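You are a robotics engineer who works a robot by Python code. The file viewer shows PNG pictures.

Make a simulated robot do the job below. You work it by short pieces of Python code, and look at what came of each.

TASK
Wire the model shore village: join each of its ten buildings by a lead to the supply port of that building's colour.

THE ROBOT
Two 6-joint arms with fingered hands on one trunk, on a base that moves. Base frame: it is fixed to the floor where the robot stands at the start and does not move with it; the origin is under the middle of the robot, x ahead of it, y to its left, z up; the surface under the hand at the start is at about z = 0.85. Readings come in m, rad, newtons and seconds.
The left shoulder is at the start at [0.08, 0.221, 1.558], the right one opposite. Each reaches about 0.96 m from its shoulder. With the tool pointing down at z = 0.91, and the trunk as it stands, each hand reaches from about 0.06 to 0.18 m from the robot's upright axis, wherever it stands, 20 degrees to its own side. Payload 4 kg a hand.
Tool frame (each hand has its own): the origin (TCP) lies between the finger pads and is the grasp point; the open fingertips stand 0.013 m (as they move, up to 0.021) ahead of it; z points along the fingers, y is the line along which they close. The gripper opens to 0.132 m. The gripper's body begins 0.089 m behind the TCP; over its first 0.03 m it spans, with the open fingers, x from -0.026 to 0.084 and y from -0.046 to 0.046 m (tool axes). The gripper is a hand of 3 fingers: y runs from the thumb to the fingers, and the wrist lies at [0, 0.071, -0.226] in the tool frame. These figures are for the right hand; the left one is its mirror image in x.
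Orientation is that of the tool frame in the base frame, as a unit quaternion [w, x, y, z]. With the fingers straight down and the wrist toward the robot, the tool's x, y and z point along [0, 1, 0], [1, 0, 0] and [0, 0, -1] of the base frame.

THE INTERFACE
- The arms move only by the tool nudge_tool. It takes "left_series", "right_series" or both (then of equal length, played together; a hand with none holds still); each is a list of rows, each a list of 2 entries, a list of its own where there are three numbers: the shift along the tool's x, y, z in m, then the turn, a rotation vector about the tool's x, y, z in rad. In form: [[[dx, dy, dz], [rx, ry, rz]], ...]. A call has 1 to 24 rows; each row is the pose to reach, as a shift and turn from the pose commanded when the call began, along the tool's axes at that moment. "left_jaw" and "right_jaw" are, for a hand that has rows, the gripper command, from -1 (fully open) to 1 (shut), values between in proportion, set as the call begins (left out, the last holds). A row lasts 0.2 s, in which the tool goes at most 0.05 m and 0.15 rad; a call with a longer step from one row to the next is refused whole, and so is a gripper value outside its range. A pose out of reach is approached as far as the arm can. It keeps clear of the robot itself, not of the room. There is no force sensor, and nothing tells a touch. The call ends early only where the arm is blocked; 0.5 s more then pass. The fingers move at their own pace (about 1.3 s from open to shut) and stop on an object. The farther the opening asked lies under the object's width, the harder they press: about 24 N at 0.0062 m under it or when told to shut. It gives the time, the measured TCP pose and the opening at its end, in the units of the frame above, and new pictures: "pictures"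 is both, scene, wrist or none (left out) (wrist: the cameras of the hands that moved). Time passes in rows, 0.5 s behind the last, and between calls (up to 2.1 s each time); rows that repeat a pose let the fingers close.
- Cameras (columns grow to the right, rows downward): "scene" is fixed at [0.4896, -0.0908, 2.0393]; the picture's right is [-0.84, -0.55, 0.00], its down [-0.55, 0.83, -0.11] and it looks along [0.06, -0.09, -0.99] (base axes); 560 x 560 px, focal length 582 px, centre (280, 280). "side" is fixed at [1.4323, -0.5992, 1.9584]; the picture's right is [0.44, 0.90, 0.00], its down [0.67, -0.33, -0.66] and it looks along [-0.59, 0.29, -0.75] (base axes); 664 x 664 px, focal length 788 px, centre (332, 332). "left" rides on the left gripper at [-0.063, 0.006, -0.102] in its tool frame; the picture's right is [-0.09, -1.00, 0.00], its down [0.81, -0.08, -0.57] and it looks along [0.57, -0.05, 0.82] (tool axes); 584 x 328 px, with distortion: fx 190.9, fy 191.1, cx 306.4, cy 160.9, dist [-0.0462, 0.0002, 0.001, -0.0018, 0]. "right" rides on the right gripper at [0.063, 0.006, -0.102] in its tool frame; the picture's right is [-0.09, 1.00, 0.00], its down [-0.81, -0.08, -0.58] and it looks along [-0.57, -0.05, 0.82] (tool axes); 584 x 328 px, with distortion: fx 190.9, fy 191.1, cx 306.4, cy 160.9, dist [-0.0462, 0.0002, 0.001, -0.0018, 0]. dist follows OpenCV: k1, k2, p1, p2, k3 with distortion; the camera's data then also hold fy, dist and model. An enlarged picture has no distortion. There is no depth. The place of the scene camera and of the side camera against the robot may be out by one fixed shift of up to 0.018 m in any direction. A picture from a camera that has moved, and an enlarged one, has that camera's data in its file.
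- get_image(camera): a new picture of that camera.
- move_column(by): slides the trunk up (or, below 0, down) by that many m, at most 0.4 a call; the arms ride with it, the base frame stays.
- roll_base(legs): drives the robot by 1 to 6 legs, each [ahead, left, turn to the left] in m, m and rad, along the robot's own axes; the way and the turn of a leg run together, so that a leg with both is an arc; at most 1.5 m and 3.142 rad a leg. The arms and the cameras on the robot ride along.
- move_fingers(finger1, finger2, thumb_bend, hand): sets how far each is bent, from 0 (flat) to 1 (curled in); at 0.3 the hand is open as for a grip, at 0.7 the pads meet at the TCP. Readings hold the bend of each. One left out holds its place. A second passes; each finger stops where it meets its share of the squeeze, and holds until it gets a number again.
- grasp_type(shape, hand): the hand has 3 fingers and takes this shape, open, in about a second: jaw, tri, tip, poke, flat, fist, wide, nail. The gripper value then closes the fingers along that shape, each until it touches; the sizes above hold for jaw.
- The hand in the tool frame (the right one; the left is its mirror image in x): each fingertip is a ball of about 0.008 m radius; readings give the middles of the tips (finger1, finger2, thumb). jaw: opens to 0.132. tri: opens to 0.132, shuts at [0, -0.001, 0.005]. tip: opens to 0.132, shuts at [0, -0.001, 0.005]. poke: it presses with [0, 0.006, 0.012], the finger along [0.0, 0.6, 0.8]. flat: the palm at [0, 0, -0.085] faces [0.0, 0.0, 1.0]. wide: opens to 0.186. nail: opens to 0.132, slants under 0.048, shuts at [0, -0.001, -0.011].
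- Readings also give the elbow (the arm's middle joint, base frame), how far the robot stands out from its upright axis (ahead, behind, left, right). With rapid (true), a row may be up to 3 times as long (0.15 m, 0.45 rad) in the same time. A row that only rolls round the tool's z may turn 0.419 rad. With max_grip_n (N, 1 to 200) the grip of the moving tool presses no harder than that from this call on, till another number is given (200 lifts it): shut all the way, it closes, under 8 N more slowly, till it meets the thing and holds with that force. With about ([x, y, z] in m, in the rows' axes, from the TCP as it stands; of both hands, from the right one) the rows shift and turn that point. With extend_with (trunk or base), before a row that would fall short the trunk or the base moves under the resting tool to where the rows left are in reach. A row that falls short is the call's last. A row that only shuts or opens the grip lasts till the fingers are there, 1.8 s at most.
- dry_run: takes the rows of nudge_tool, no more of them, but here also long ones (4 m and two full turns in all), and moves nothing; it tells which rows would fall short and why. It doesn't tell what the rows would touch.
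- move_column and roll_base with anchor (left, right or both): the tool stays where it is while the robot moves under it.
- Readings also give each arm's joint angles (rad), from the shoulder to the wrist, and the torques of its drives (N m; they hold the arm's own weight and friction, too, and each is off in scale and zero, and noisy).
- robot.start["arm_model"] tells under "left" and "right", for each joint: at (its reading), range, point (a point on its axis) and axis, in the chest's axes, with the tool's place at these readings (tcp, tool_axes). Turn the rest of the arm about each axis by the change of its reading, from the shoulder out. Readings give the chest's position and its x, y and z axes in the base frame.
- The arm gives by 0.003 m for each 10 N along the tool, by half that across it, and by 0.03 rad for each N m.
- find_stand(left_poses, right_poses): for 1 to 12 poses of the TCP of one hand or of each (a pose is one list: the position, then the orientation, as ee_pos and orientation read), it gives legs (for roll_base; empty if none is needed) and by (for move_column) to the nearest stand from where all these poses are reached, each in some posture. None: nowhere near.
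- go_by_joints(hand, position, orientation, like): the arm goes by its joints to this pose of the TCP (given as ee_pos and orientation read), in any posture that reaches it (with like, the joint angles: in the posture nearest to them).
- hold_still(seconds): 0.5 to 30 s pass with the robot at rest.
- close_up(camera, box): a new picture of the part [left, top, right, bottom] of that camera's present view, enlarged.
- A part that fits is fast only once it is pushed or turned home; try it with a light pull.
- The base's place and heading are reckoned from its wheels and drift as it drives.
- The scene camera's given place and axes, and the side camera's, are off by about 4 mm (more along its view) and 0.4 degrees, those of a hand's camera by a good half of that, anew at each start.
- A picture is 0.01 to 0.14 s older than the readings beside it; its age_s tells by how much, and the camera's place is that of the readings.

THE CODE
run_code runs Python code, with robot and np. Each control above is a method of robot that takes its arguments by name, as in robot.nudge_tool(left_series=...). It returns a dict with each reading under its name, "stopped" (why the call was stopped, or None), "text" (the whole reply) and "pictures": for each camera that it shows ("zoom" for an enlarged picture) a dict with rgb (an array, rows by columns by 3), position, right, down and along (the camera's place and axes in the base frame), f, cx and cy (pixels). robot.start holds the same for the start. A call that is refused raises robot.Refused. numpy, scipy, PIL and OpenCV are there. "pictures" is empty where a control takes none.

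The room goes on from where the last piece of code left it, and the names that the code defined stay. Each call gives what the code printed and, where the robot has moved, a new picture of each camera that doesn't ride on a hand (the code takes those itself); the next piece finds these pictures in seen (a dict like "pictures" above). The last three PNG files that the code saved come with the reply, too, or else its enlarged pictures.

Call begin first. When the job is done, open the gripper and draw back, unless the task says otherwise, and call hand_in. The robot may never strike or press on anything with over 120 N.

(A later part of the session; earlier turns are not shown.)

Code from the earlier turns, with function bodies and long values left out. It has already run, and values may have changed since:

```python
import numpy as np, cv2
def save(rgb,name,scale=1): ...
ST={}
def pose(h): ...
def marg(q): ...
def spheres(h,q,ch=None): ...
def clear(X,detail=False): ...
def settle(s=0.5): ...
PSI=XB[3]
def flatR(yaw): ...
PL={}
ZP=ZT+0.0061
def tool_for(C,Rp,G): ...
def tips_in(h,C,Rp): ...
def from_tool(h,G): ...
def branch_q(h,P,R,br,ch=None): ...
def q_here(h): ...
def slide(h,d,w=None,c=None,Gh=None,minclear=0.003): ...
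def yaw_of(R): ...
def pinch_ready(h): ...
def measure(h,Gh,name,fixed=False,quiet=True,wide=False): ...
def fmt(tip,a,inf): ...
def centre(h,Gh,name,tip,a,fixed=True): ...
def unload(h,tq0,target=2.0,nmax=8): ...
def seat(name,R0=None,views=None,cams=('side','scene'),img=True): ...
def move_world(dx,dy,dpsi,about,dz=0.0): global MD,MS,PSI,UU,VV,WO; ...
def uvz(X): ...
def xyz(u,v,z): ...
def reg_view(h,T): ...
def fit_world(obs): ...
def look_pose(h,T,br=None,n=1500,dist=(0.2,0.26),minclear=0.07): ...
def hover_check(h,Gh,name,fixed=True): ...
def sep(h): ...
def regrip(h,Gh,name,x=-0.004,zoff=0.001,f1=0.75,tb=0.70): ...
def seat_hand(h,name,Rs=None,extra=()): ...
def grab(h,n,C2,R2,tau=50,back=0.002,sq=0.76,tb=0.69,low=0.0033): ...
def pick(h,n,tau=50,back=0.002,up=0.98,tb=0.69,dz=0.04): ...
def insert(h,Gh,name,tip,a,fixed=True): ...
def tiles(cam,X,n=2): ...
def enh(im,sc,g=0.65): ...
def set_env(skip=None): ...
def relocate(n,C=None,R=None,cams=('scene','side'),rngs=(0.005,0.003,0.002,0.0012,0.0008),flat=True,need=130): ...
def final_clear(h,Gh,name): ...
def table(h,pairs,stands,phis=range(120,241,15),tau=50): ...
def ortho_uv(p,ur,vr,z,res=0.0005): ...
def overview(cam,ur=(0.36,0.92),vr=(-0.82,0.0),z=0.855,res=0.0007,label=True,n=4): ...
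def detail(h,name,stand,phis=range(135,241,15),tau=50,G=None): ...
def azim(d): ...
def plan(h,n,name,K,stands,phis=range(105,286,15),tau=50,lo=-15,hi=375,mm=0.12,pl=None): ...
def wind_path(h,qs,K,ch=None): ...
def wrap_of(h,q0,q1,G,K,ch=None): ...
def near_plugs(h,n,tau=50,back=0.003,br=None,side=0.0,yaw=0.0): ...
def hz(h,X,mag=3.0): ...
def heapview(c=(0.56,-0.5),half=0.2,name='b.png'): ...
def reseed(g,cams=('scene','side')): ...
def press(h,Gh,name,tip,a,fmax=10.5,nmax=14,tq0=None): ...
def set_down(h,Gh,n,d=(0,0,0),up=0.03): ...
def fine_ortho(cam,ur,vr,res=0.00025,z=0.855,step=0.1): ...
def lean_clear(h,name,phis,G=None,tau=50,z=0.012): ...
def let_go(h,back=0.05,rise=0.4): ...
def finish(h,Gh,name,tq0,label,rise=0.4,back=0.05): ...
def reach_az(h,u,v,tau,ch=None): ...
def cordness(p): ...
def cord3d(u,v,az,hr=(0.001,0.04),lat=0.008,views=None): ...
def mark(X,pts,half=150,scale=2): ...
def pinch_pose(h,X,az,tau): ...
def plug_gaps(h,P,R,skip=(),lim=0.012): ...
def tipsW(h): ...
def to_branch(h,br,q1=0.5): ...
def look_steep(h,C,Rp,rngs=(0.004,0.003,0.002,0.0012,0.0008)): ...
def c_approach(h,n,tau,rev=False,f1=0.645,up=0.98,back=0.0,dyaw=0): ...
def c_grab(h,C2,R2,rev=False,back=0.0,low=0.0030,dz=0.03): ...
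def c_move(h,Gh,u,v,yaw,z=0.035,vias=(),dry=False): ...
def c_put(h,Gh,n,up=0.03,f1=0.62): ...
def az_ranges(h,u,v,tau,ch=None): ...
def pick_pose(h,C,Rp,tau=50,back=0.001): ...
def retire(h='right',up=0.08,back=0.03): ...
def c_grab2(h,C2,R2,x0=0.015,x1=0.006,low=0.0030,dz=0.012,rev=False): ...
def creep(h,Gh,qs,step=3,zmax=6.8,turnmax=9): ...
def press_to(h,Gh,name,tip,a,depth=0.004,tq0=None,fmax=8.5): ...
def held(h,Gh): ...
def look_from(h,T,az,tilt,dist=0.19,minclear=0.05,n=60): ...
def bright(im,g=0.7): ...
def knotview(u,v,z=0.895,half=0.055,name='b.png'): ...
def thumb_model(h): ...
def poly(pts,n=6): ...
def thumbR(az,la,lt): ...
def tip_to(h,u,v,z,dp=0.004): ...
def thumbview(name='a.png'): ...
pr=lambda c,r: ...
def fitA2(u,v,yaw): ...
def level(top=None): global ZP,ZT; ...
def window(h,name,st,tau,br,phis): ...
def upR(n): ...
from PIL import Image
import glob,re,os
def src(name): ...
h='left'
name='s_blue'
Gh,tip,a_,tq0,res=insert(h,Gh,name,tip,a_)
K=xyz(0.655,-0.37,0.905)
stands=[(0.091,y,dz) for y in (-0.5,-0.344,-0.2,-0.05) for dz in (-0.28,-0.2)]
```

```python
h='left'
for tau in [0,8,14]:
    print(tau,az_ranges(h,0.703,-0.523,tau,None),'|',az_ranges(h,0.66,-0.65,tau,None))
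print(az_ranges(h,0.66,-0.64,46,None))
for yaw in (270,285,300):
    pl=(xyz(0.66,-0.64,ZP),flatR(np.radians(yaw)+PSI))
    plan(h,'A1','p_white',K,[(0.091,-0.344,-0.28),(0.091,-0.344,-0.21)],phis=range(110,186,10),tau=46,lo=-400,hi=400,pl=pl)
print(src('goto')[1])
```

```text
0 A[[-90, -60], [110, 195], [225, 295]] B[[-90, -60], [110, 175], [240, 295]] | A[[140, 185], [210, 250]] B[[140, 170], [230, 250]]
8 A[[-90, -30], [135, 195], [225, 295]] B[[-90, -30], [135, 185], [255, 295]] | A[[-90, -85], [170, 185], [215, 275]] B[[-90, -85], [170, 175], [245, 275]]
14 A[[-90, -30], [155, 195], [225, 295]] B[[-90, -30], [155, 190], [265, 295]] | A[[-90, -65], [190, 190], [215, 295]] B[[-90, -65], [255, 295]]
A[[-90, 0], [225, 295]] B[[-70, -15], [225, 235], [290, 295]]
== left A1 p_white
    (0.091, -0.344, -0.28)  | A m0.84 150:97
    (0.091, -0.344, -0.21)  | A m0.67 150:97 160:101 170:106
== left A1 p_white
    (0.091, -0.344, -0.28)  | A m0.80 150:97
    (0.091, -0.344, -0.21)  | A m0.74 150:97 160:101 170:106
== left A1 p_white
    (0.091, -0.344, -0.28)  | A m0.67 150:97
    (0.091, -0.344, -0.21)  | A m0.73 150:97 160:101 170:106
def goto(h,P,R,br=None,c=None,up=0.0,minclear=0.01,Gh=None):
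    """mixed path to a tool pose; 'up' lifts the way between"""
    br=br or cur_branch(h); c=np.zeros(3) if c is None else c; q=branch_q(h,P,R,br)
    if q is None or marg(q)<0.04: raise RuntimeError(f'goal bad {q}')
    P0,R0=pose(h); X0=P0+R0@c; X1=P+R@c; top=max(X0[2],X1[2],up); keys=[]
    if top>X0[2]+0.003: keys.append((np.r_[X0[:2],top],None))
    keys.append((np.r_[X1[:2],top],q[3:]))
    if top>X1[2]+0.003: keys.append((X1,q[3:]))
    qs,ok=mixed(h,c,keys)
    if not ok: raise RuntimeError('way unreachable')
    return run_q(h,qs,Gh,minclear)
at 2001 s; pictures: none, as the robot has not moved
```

```python
C,Rp=PL['A1']; Rf=flatR(yaw_of(Rp)+np.pi+np.radians(-12))
Pg,R=pick_pose(h,C,Rf,3,0.0); q=branch_q(h,Pg,R,'A'); print(q,marg(q),np.round(clear(spheres(h,q)),3))
Pg,R=pick_pose(h,C,Rf,0,0.0); q=branch_q(h,Pg,R,'A'); print(q,marg(q))
for (u,v) in [(0.69,-0.56),(0.675,-0.60),(0.66,-0.64),(0.64,-0.64),(0.62,-0.63)]:
    print(u,v,az_ranges(h,u,v,0,None))
```

```text
[-0.4615  0.7063  1.1837  0.2038 -1.2373  2.9045] 0.09746159748636485 [0.001 0.015 0.016 0.034 0.061 0.001 0.01  0.036 0.062 0.08  0.03  0.035 0.063 0.066 0.055 0.088 0.117 0.137 0.094 0.095 0.122 0.16  0.312 0.206]
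[-0.4768  0.6811  1.2243  0.1615 -1.219   2.9028] 0.09919257340129661
0.69 -0.56 A[[-90, -75], [115, 190], [220, 285]] B[[-90, -75], [115, 175], [240, 285]]
0.675 -0.6 A[[-90, -85], [125, 190], [215, 275]] B[[-90, -85], [125, 170], [235, 275]]
0.66 -0.64 A[[135, 185], [215, 255]] B[[135, 170], [230, 255]]
0.64 -0.64 A[[120, 185], [210, 265]] B[[120, 165], [230, 265]]
0.62 -0.63 A[[-90, -75], [105, 185], [210, 285]] B[[-90, -75], [105, 165], [230, 285]]
at 2001 s; pictures: none, as the robot has not moved
```

```python
C2_,R2_,im=c_approach(h,'A1',0,rev=True,up=1.03,dyaw=-11)
w=robot.get_image(camera=h)['pictures'][h]['rgb'][:327]
save(np.hstack([im,w]),'a.png'); heapview((0.69,-0.50),0.13,'b.png')
```

```text
gaps {}
approach: fit-map [0.  0.7 1.8] [ 2.6 -0.7  0.2] {0: (126, 174)} tips [[  1.1  14.6  16.8]
 [ -2.1 -18.   19.8]]
at 2010 s; pictures: scene, side, a.png, b.png
```

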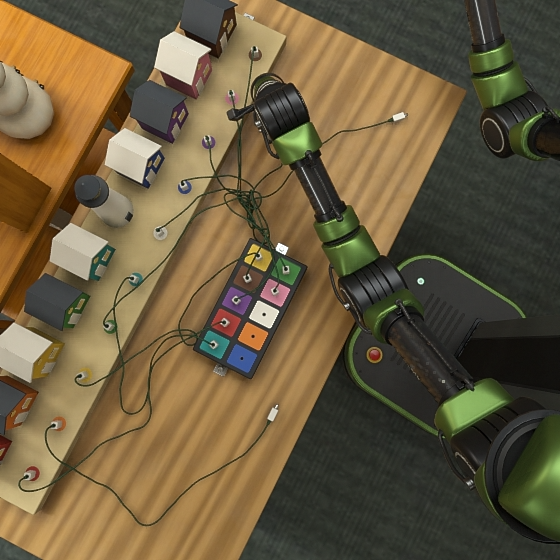

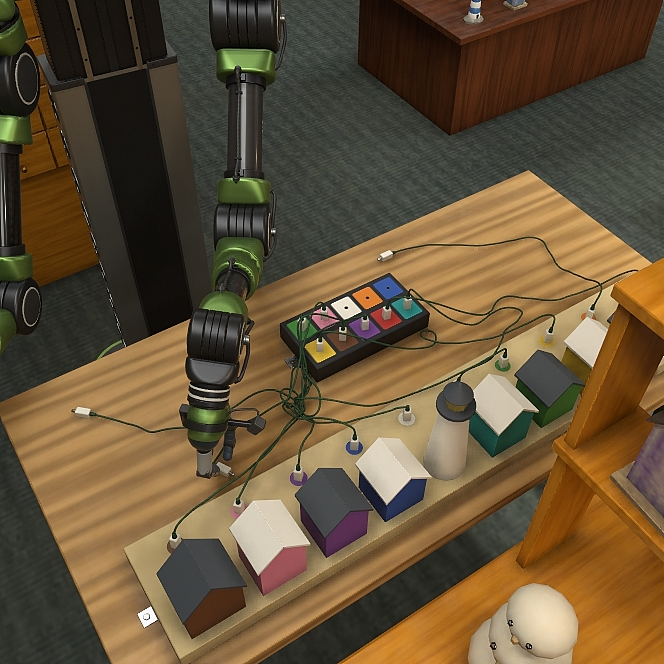

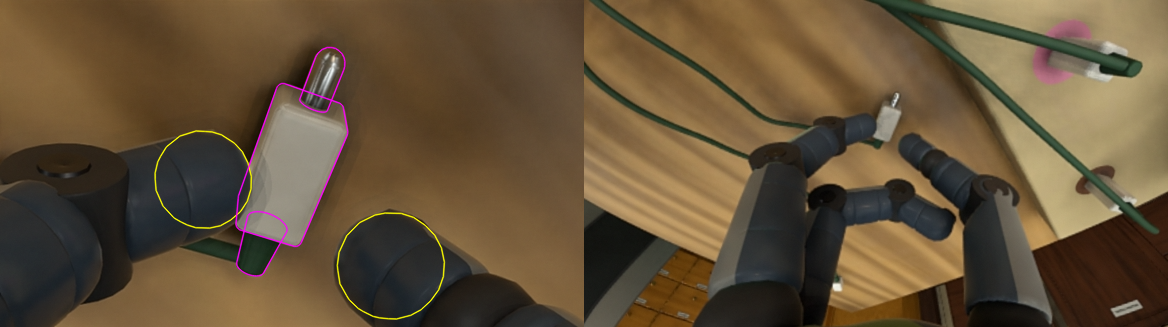

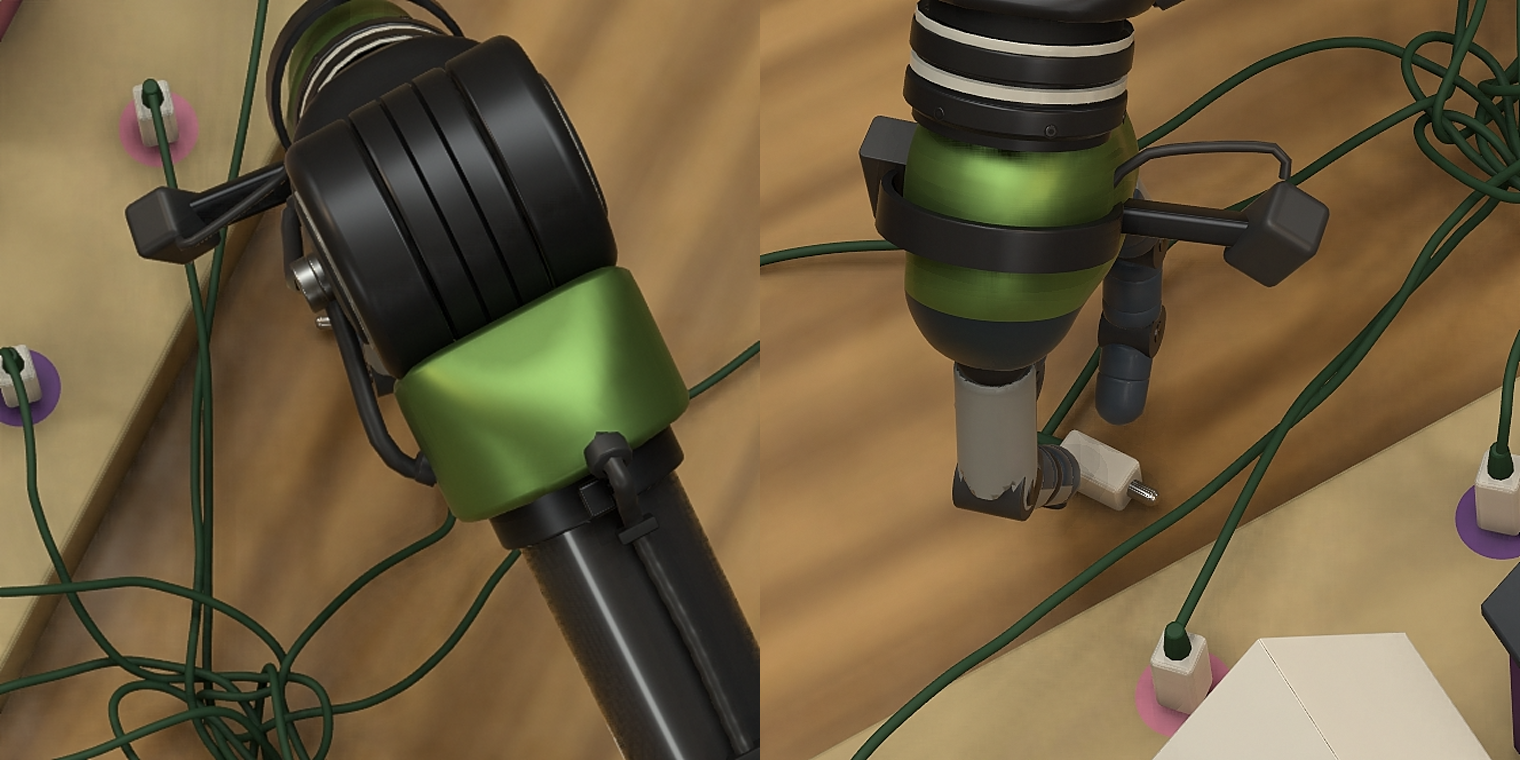

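```python
Gh,ims=c_grab(h,C2_,R2_,True,low=0.0026,dz=0.012)
save(np.hstack(ims),'a.png')
```

```text
down [[  1.1  16.6   0. ]
 [ -2.1 -16.1   2.7]] {0: (162, 189)}
  sep 0.024 0.024
  held [[ -0.2  11.5   1.1]
 [ -0.2 -12.5   2.4]] {0: (124, 149)} axis [0.92 0.38 0.  ]
at 2016 s; pictures: scene, side, a.png
```

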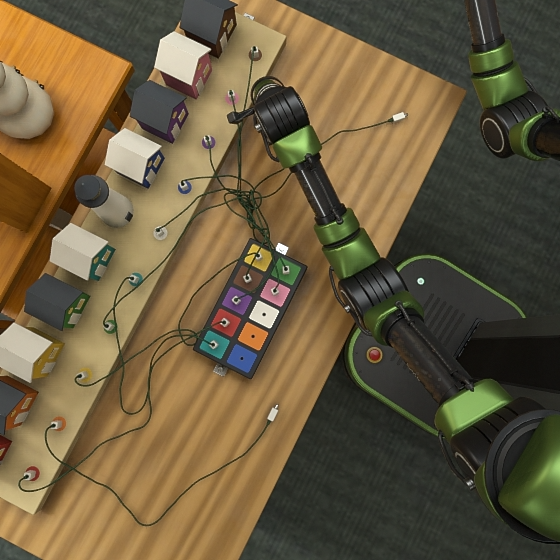

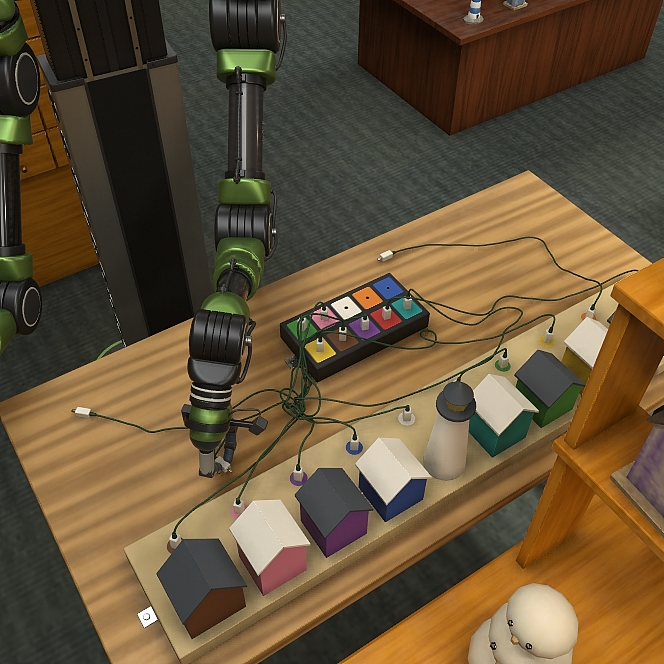

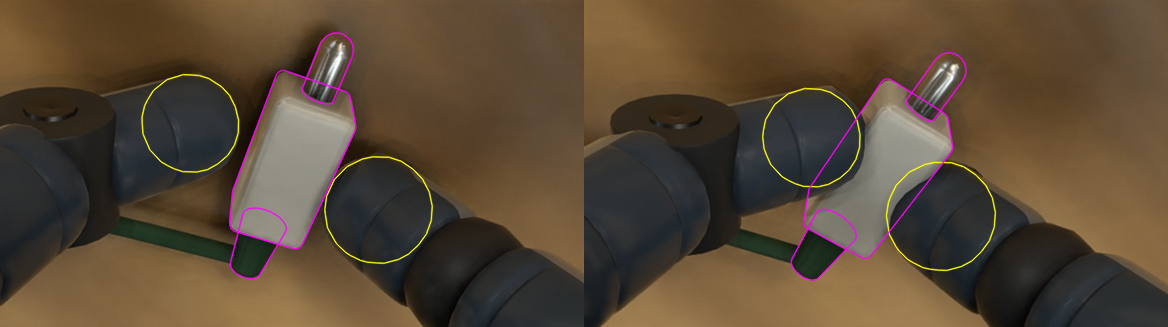

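```python
c_move(h,Gh,0.645,-0.565,-62,z=0.02,vias=[(0.675,-0.54,0.88)])
r_=held(h,Gh); print([type(x) for x in r_])
heapview((0.64,-0.44),0.17,'b.png')
```

```text
carry True {'n': 15, 'margin': 0.158, 'clear': (0.0155, 'table', 0), 'plug': 0.0136, 'armarm': 0.259, 'minq5': 1.29} [-0.49  0.82  1.02  0.71 -1.77  1.75]
  held [[-0.1, 11.3, 1.1], [-0.1, -12.6, 2.1]] {0: (125, 149)} axis [ 0.55 -0.83  0.01] 0.024
[<class 'tuple'>, <class 'numpy.ndarray'>]
at 2020 s; pictures: scene, side, b.png
```

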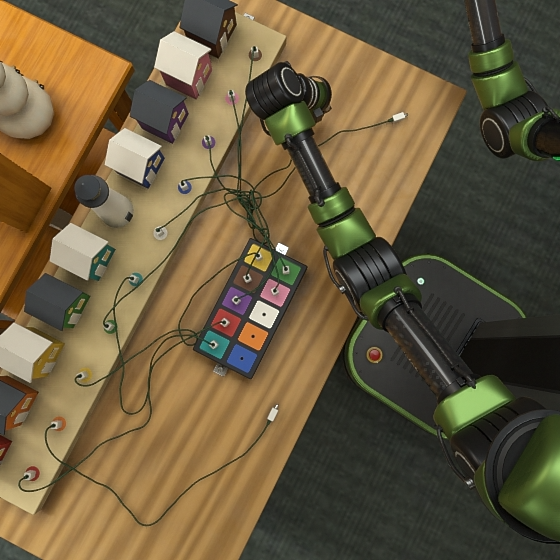

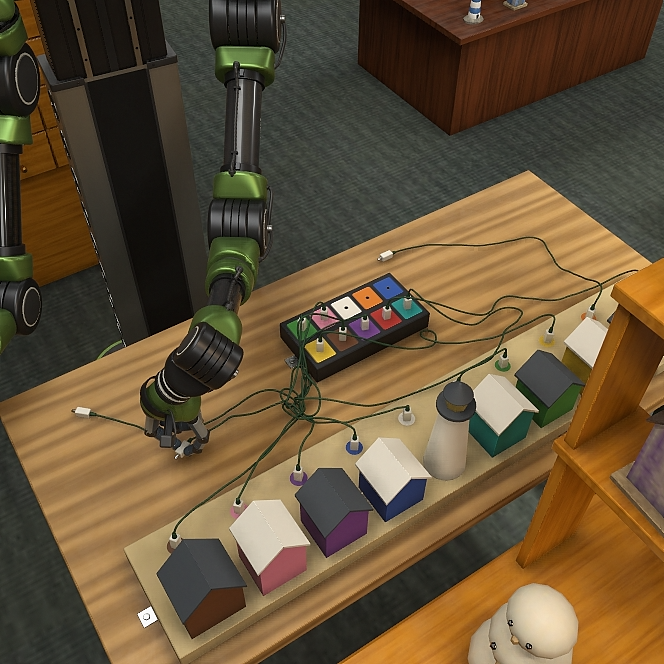

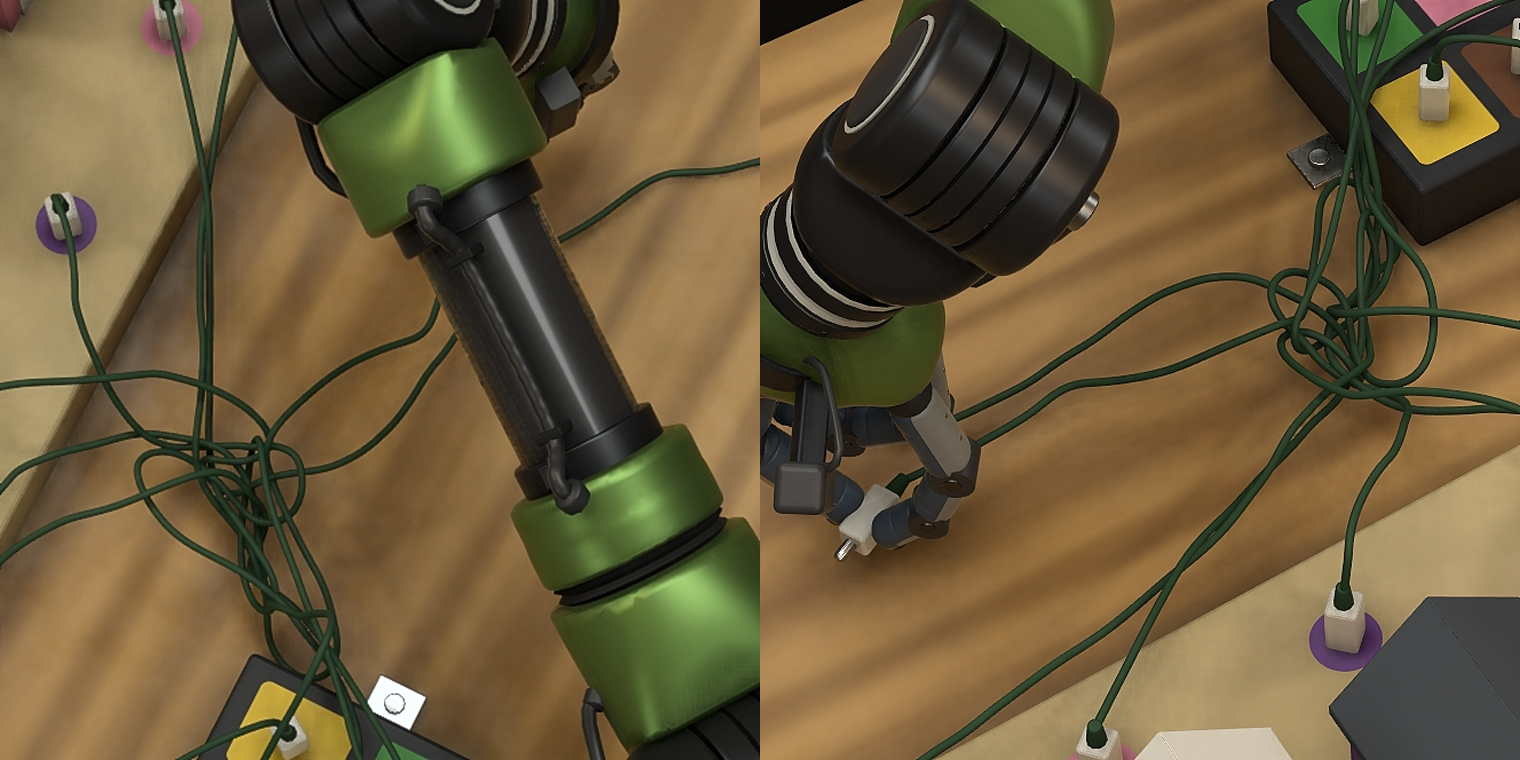

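```python
def kv(u=0.655,v=-0.35,z=0.895,half=0.085):
    knotview(u,v,z,half,'k.png'); return np.array(Image.open('k.png').convert('RGB').resize((1100,550),Image.LANCZOS))
Gh=r_[0]; ims=[kv()]; tq0=torq(h) if 'torq' in globals() else None
for (u,v) in [(0.638,-0.585),(0.631,-0.605),(0.625,-0.625)]:
    c_move(h,Gh,u,v,-66,z=0.02); Gh,im=held(h,Gh)
    if sep(h)<0.022: print('lost'); break
    if v!=-0.585: ims.append(kv())
save(np.vstack(ims),'a.png')
```

```text
carry True {'n': 2, 'margin': 0.232, 'clear': (0.0181, 'table', 5), 'plug': 0.0164, 'armarm': 0.237, 'minq5': 1.77} [-0.53  0.86  0.94  0.7  -1.77  1.7 ]
  held [[0.1, 11.2, 1.1], [0.0, -12.8, 1.8]] {0: (120, 142)} axis [ 0.5  -0.86  0.02] 0.024
carry True {'n': 2, 'margin': 0.253, 'clear': (0.0187, 'table', 0), 'plug': 0.0171, 'armarm': 0.216, 'minq5': 1.73} [-0.56  0.89  0.89  0.67 -1.73  1.71]
  held [[0.1, 10.9, 1.3], [0.4, -13.0, 1.8]] {0: (125, 149)} axis [ 0.49 -0.87 -0.03] 0.024
carry True {'n': 2, 'margin': 0.299, 'clear': (0.0188, 'table', 0), 'plug': 0.0171, 'armarm': 0.198, 'minq5': 1.68} [-0.59  0.9   0.88  0.68 -1.68  1.72]
  held [[0.1, 11.3, 1.5], [0.5, -12.4, 1.9]] {0: (123, 149)} axis [ 0.48 -0.88 -0.01] 0.0237
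at 2025 s; pictures: scene, side, k.png, a.png
```

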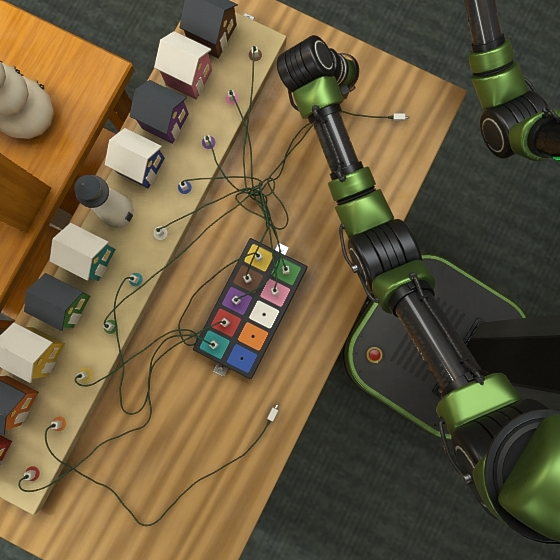

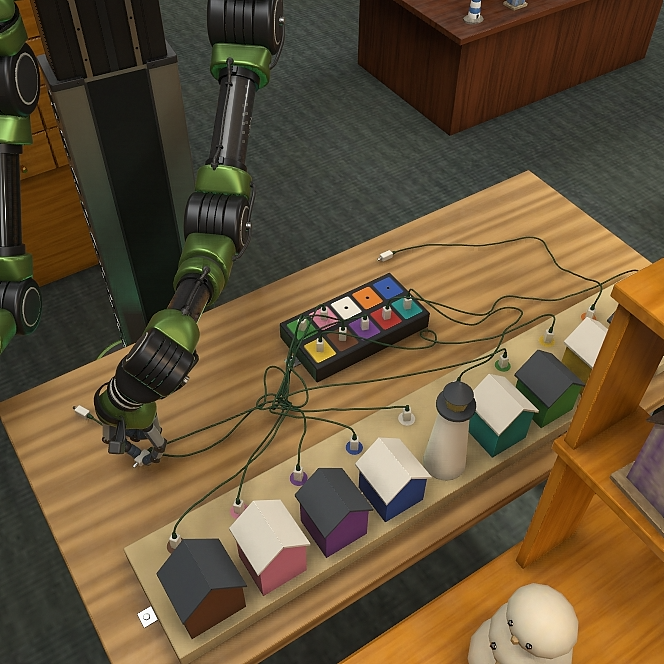

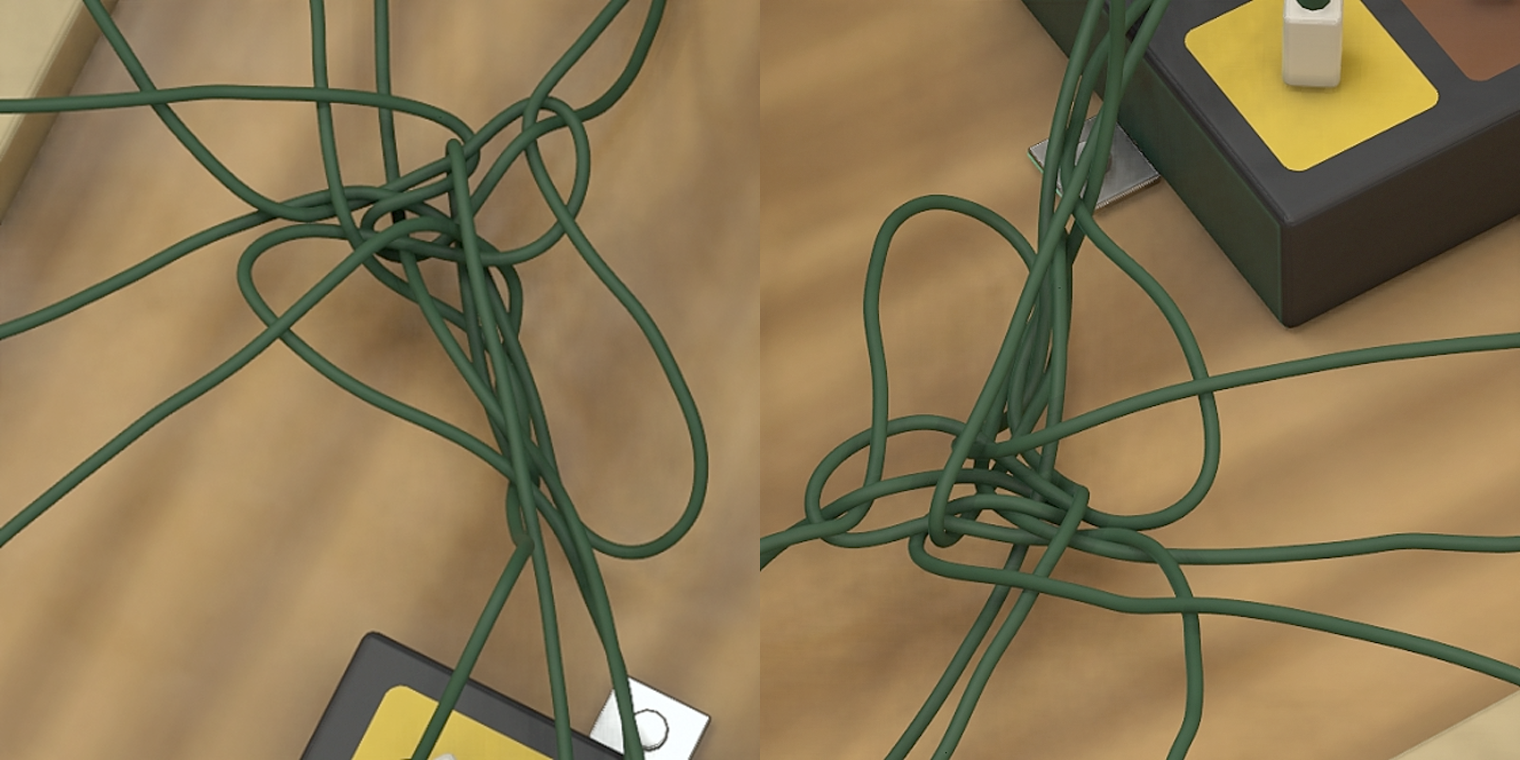

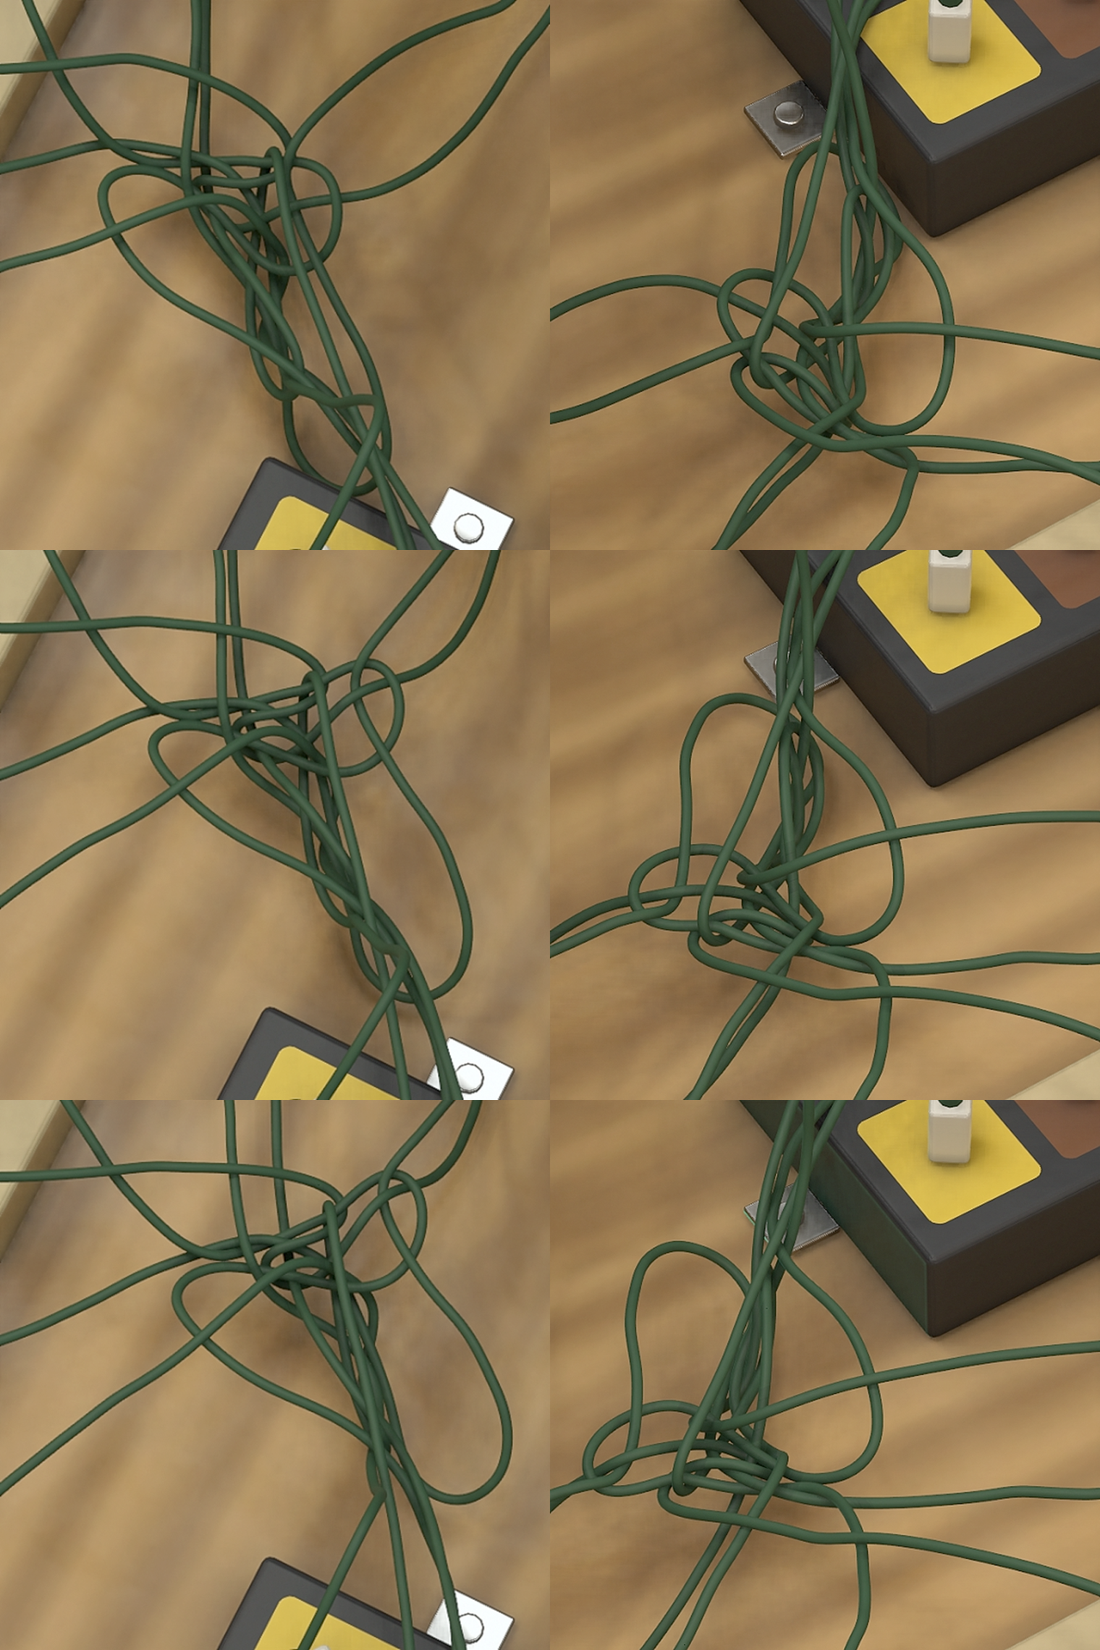

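```python
knotview(0.632,-0.398,0.895,0.04,'a.png')
for (u,v,z) in [(0.60,-0.64,0.03),(0.58,-0.65,0.03),(0.56,-0.66,0.03),(0.54,-0.67,0.03),(0.52,-0.68,0.03),(0.58,-0.66,0.06),(0.60,-0.66,0.06)]:
    s=''
    for yaw in (-50,-66,-80,-95):
        q=branch_q(h,*tool_for(xyz(u,v,ZP+z),flatR(np.radians(yaw)+PSI),Gh),'A')
        s+=f' {yaw}:'+('--' if q is None else f'{marg(q):.2f}')
    print(u,v,z,s)
print(q_here(h), q_here('right'), np.round(uvz(pose('right')[0]),3))
```

```text
0.6 -0.64 0.03  -50:0.44 -66:0.32 -80:0.20 -95:0.10
0.58 -0.65 0.03  -50:0.44 -66:0.32 -80:0.20 -95:0.09
0.56 -0.66 0.03  -50:0.45 -66:0.32 -80:0.20 -95:0.09
0.54 -0.67 0.03  -50:0.45 -66:0.33 -80:0.21 -95:0.09
0.52 -0.68 0.03  -50:0.46 -66:0.33 -80:0.22 -95:0.09
0.58 -0.66 0.06  -50:0.41 -66:0.29 -80:0.18 -95:0.06
0.6 -0.66 0.06  -50:0.43 -66:0.31 -80:0.21 -95:0.11
[-0.5917  0.8941  0.885   0.6795 -1.6839  1.709 ] [0.5423 0.4895 1.6388 2.3861 0.7645 0.0903] [ 0.559 -1.113  1.026]
at 2025 s; pictures: a.png
```

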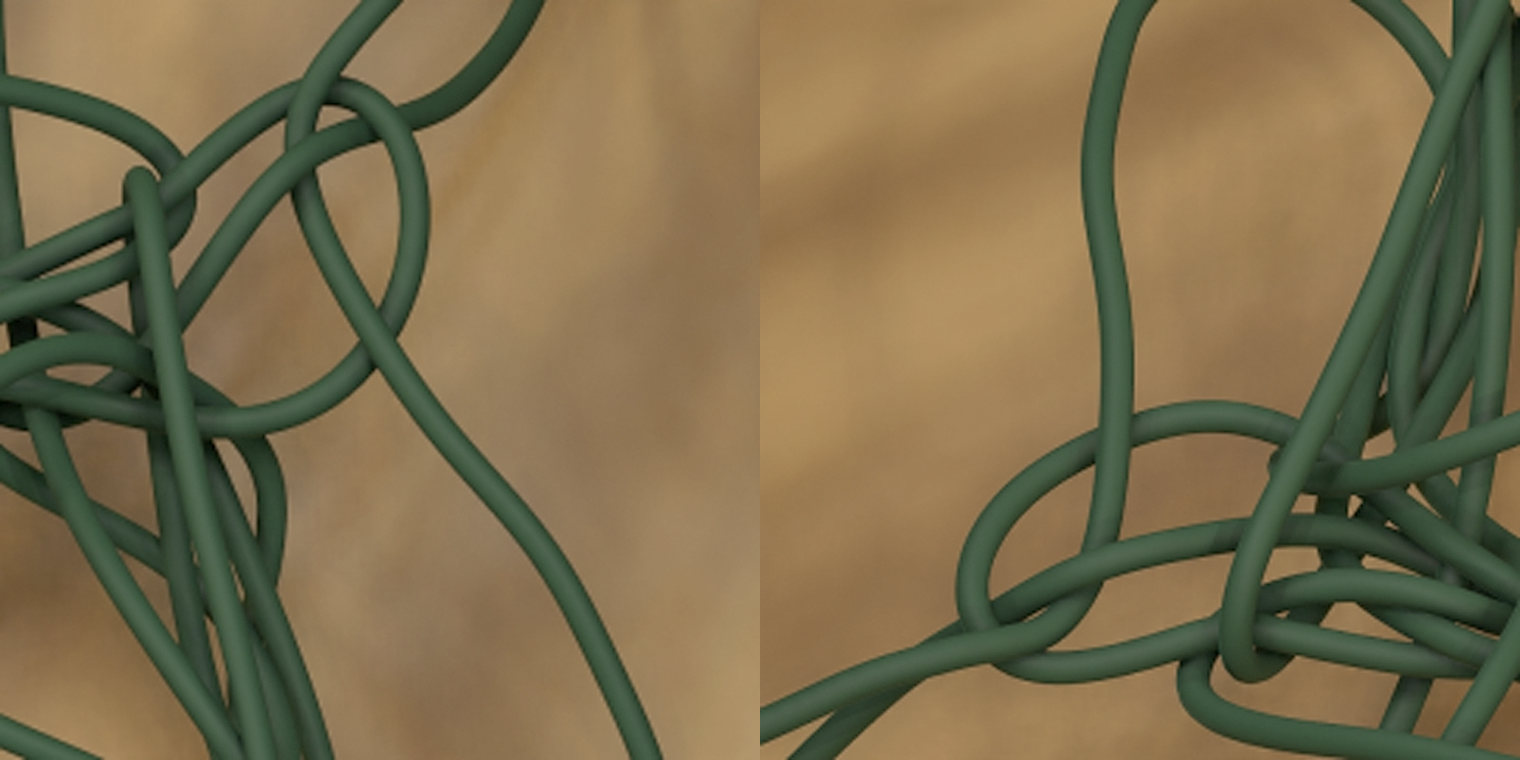

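```python
ims=[]
for (u,v,z,yaw) in [(0.605,-0.64,0.03,-72),(0.585,-0.652,0.04,-78),(0.565,-0.663,0.045,-82)]:
    c_move(h,Gh,u,v,yaw,z=z); Gh,im=held(h,Gh)
    ims.append(kv(0.645,-0.37))
    t=tips_in(h,*from_tool(h,Gh))
    if sep(h)<0.0225 or np.abs(t[[0,2],0]).max()>0.005 or np.abs(t[[0,2],2]).max()>0.0045: print('stop'); break
save(np.vstack(ims),'a.png'); os.remove('k.png')
```

```text
carry True {'n': 2, 'margin': 0.275, 'clear': (0.0234, 'table', 0), 'plug': 0.0218, 'armarm': 0.172, 'minq5': 1.71} [-0.63  0.88  0.94  0.67 -1.73  1.69]
  held [[0.1, 11.2, 1.8], [0.4, -12.5, 1.8]] {0: (112, 149)} axis [ 0.42 -0.91  0.01] 0.0237
carry True {'n': 2, 'margin': 0.208, 'clear': (0.0335, 'table', 0), 'plug': 0.0321, 'armarm': 0.148, 'minq5': 1.76} [-0.67  0.89  0.96  0.67 -1.8   1.65]
  held [[0.2, 11.2, 1.8], [0.5, -12.5, 1.9]] {0: (119, 150)} axis [ 0.31 -0.95  0.  ] 0.0237
carry True {'n': 2, 'margin': 0.17, 'clear': (0.0402, 'table', 0), 'plug': 0.039, 'armarm': 0.127, 'minq5': 1.82} [-0.7   0.88  0.98  0.67 -1.84  1.63]
  held [[0.4, 11.4, 2.0], [0.7, -12.4, 2.5]] {0: (114, 149)} axis [ 0.24 -0.97 -0.01] 0.0237
at 2029 s; pictures: scene, side, a.png
```

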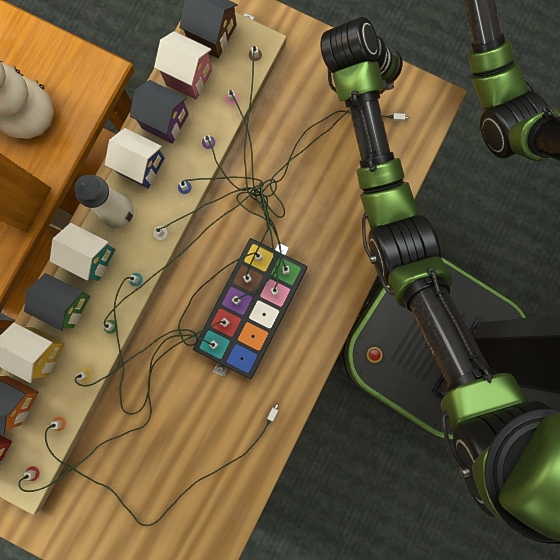

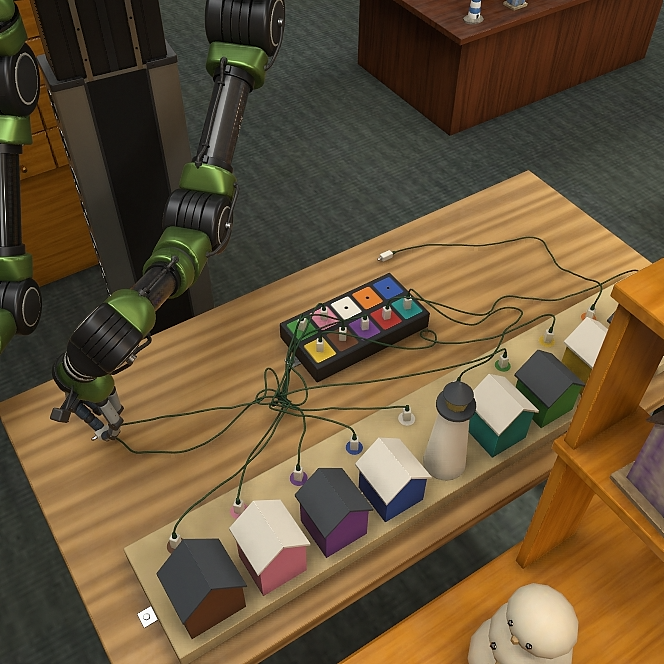

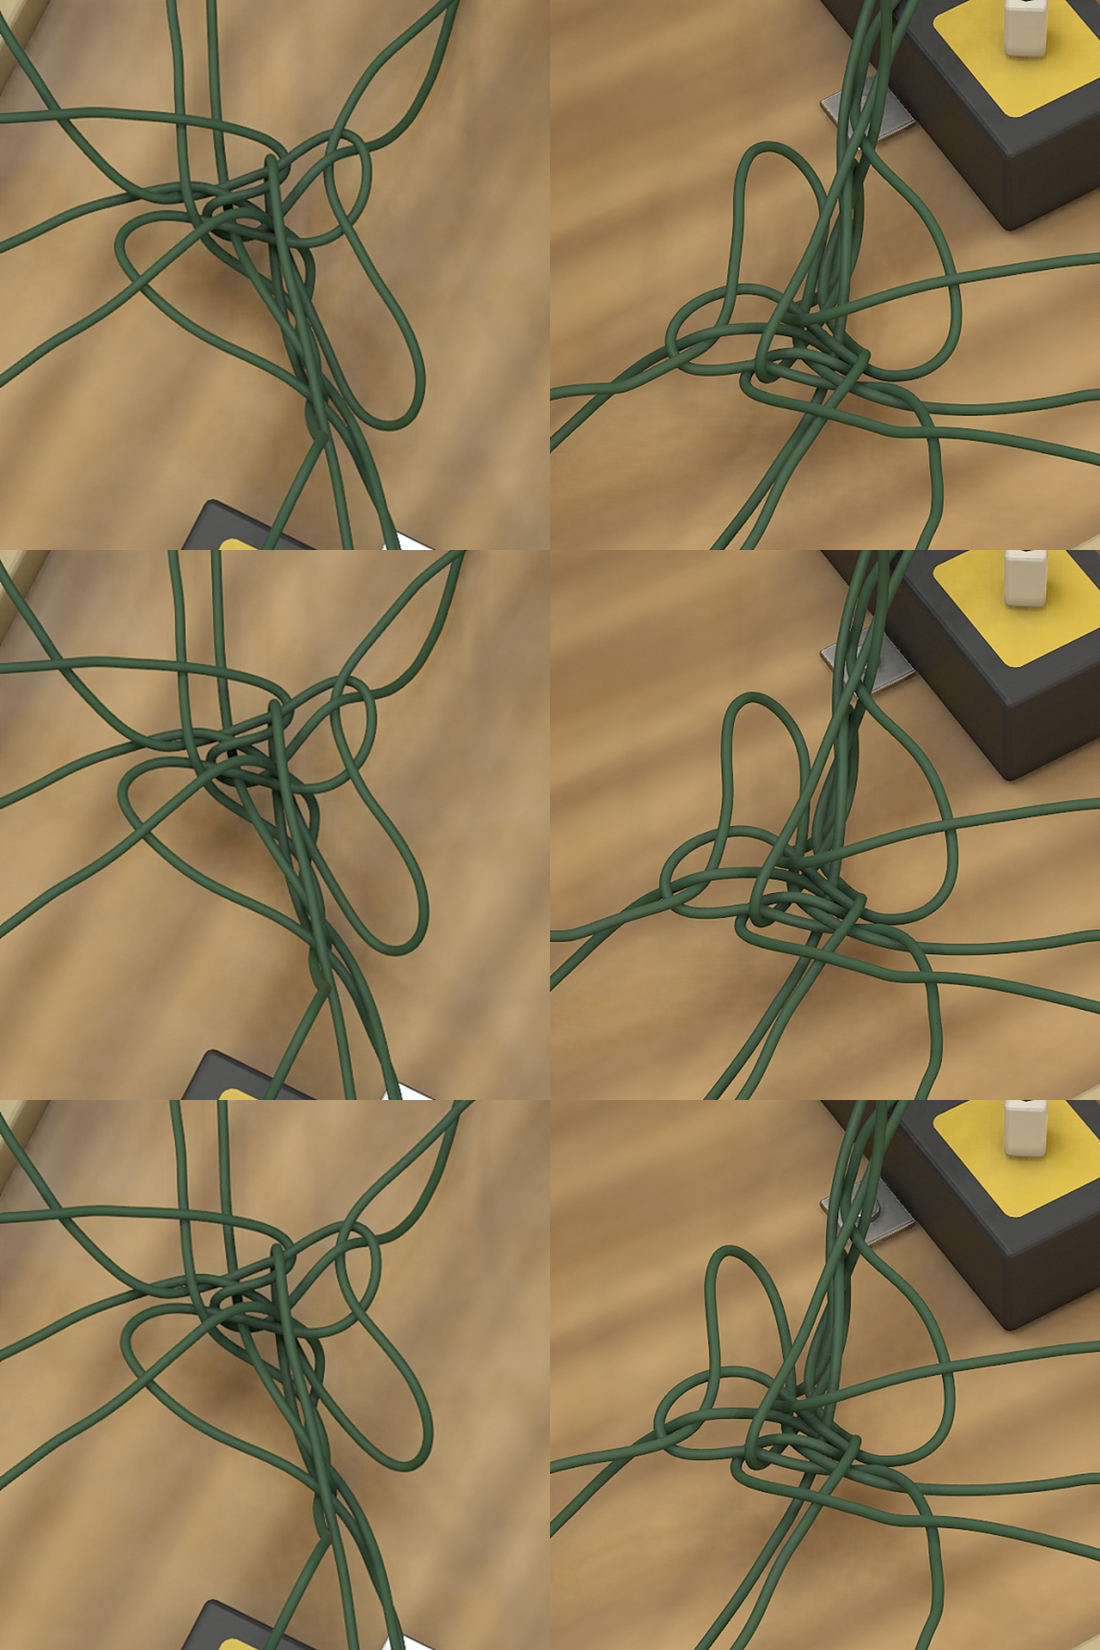

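```python
c_move(h,Gh,0.552,-0.682,-80,z=0.05); Gh,im=held(h,Gh); ims=[kv(0.645,-0.37)]
c_move(h,Gh,0.635,-0.642,-55,z=0.025,vias=[(0.60,-0.658,0.90)]); Gh,im=held(h,Gh); ims.append(kv(0.645,-0.37))
save(np.vstack(ims),'a.png'); os.remove('k.png')
heapview((0.60,-0.56),0.18,'b.png')
```

```text
carry True {'n': 2, 'margin': 0.191, 'clear': (0.0464, 'table', 0), 'plug': 0.0446, 'armarm': 0.106, 'minq5': 1.79} [-0.73  0.9   0.96  0.69 -1.79  1.68]
  held [[0.3, 11.3, 1.8], [0.6, -12.4, 2.2]] {0: (113, 150)} axis [ 0.28 -0.96  0.01] 0.0237
carry True {'n': 7, 'margin': 0.246, 'clear': (0.0237, 'table', 0), 'plug': 0.0221, 'armarm': 0.117, 'minq5': 1.54} [-0.61  0.92  0.86  0.62 -1.54  1.88]
  held [[0.1, 11.2, 1.7], [0.2, -12.5, 1.7]] {0: (130, 151)} axis [ 0.66 -0.75  0.01] 0.0237
at 2033 s; pictures: scene, side, a.png, b.png
```

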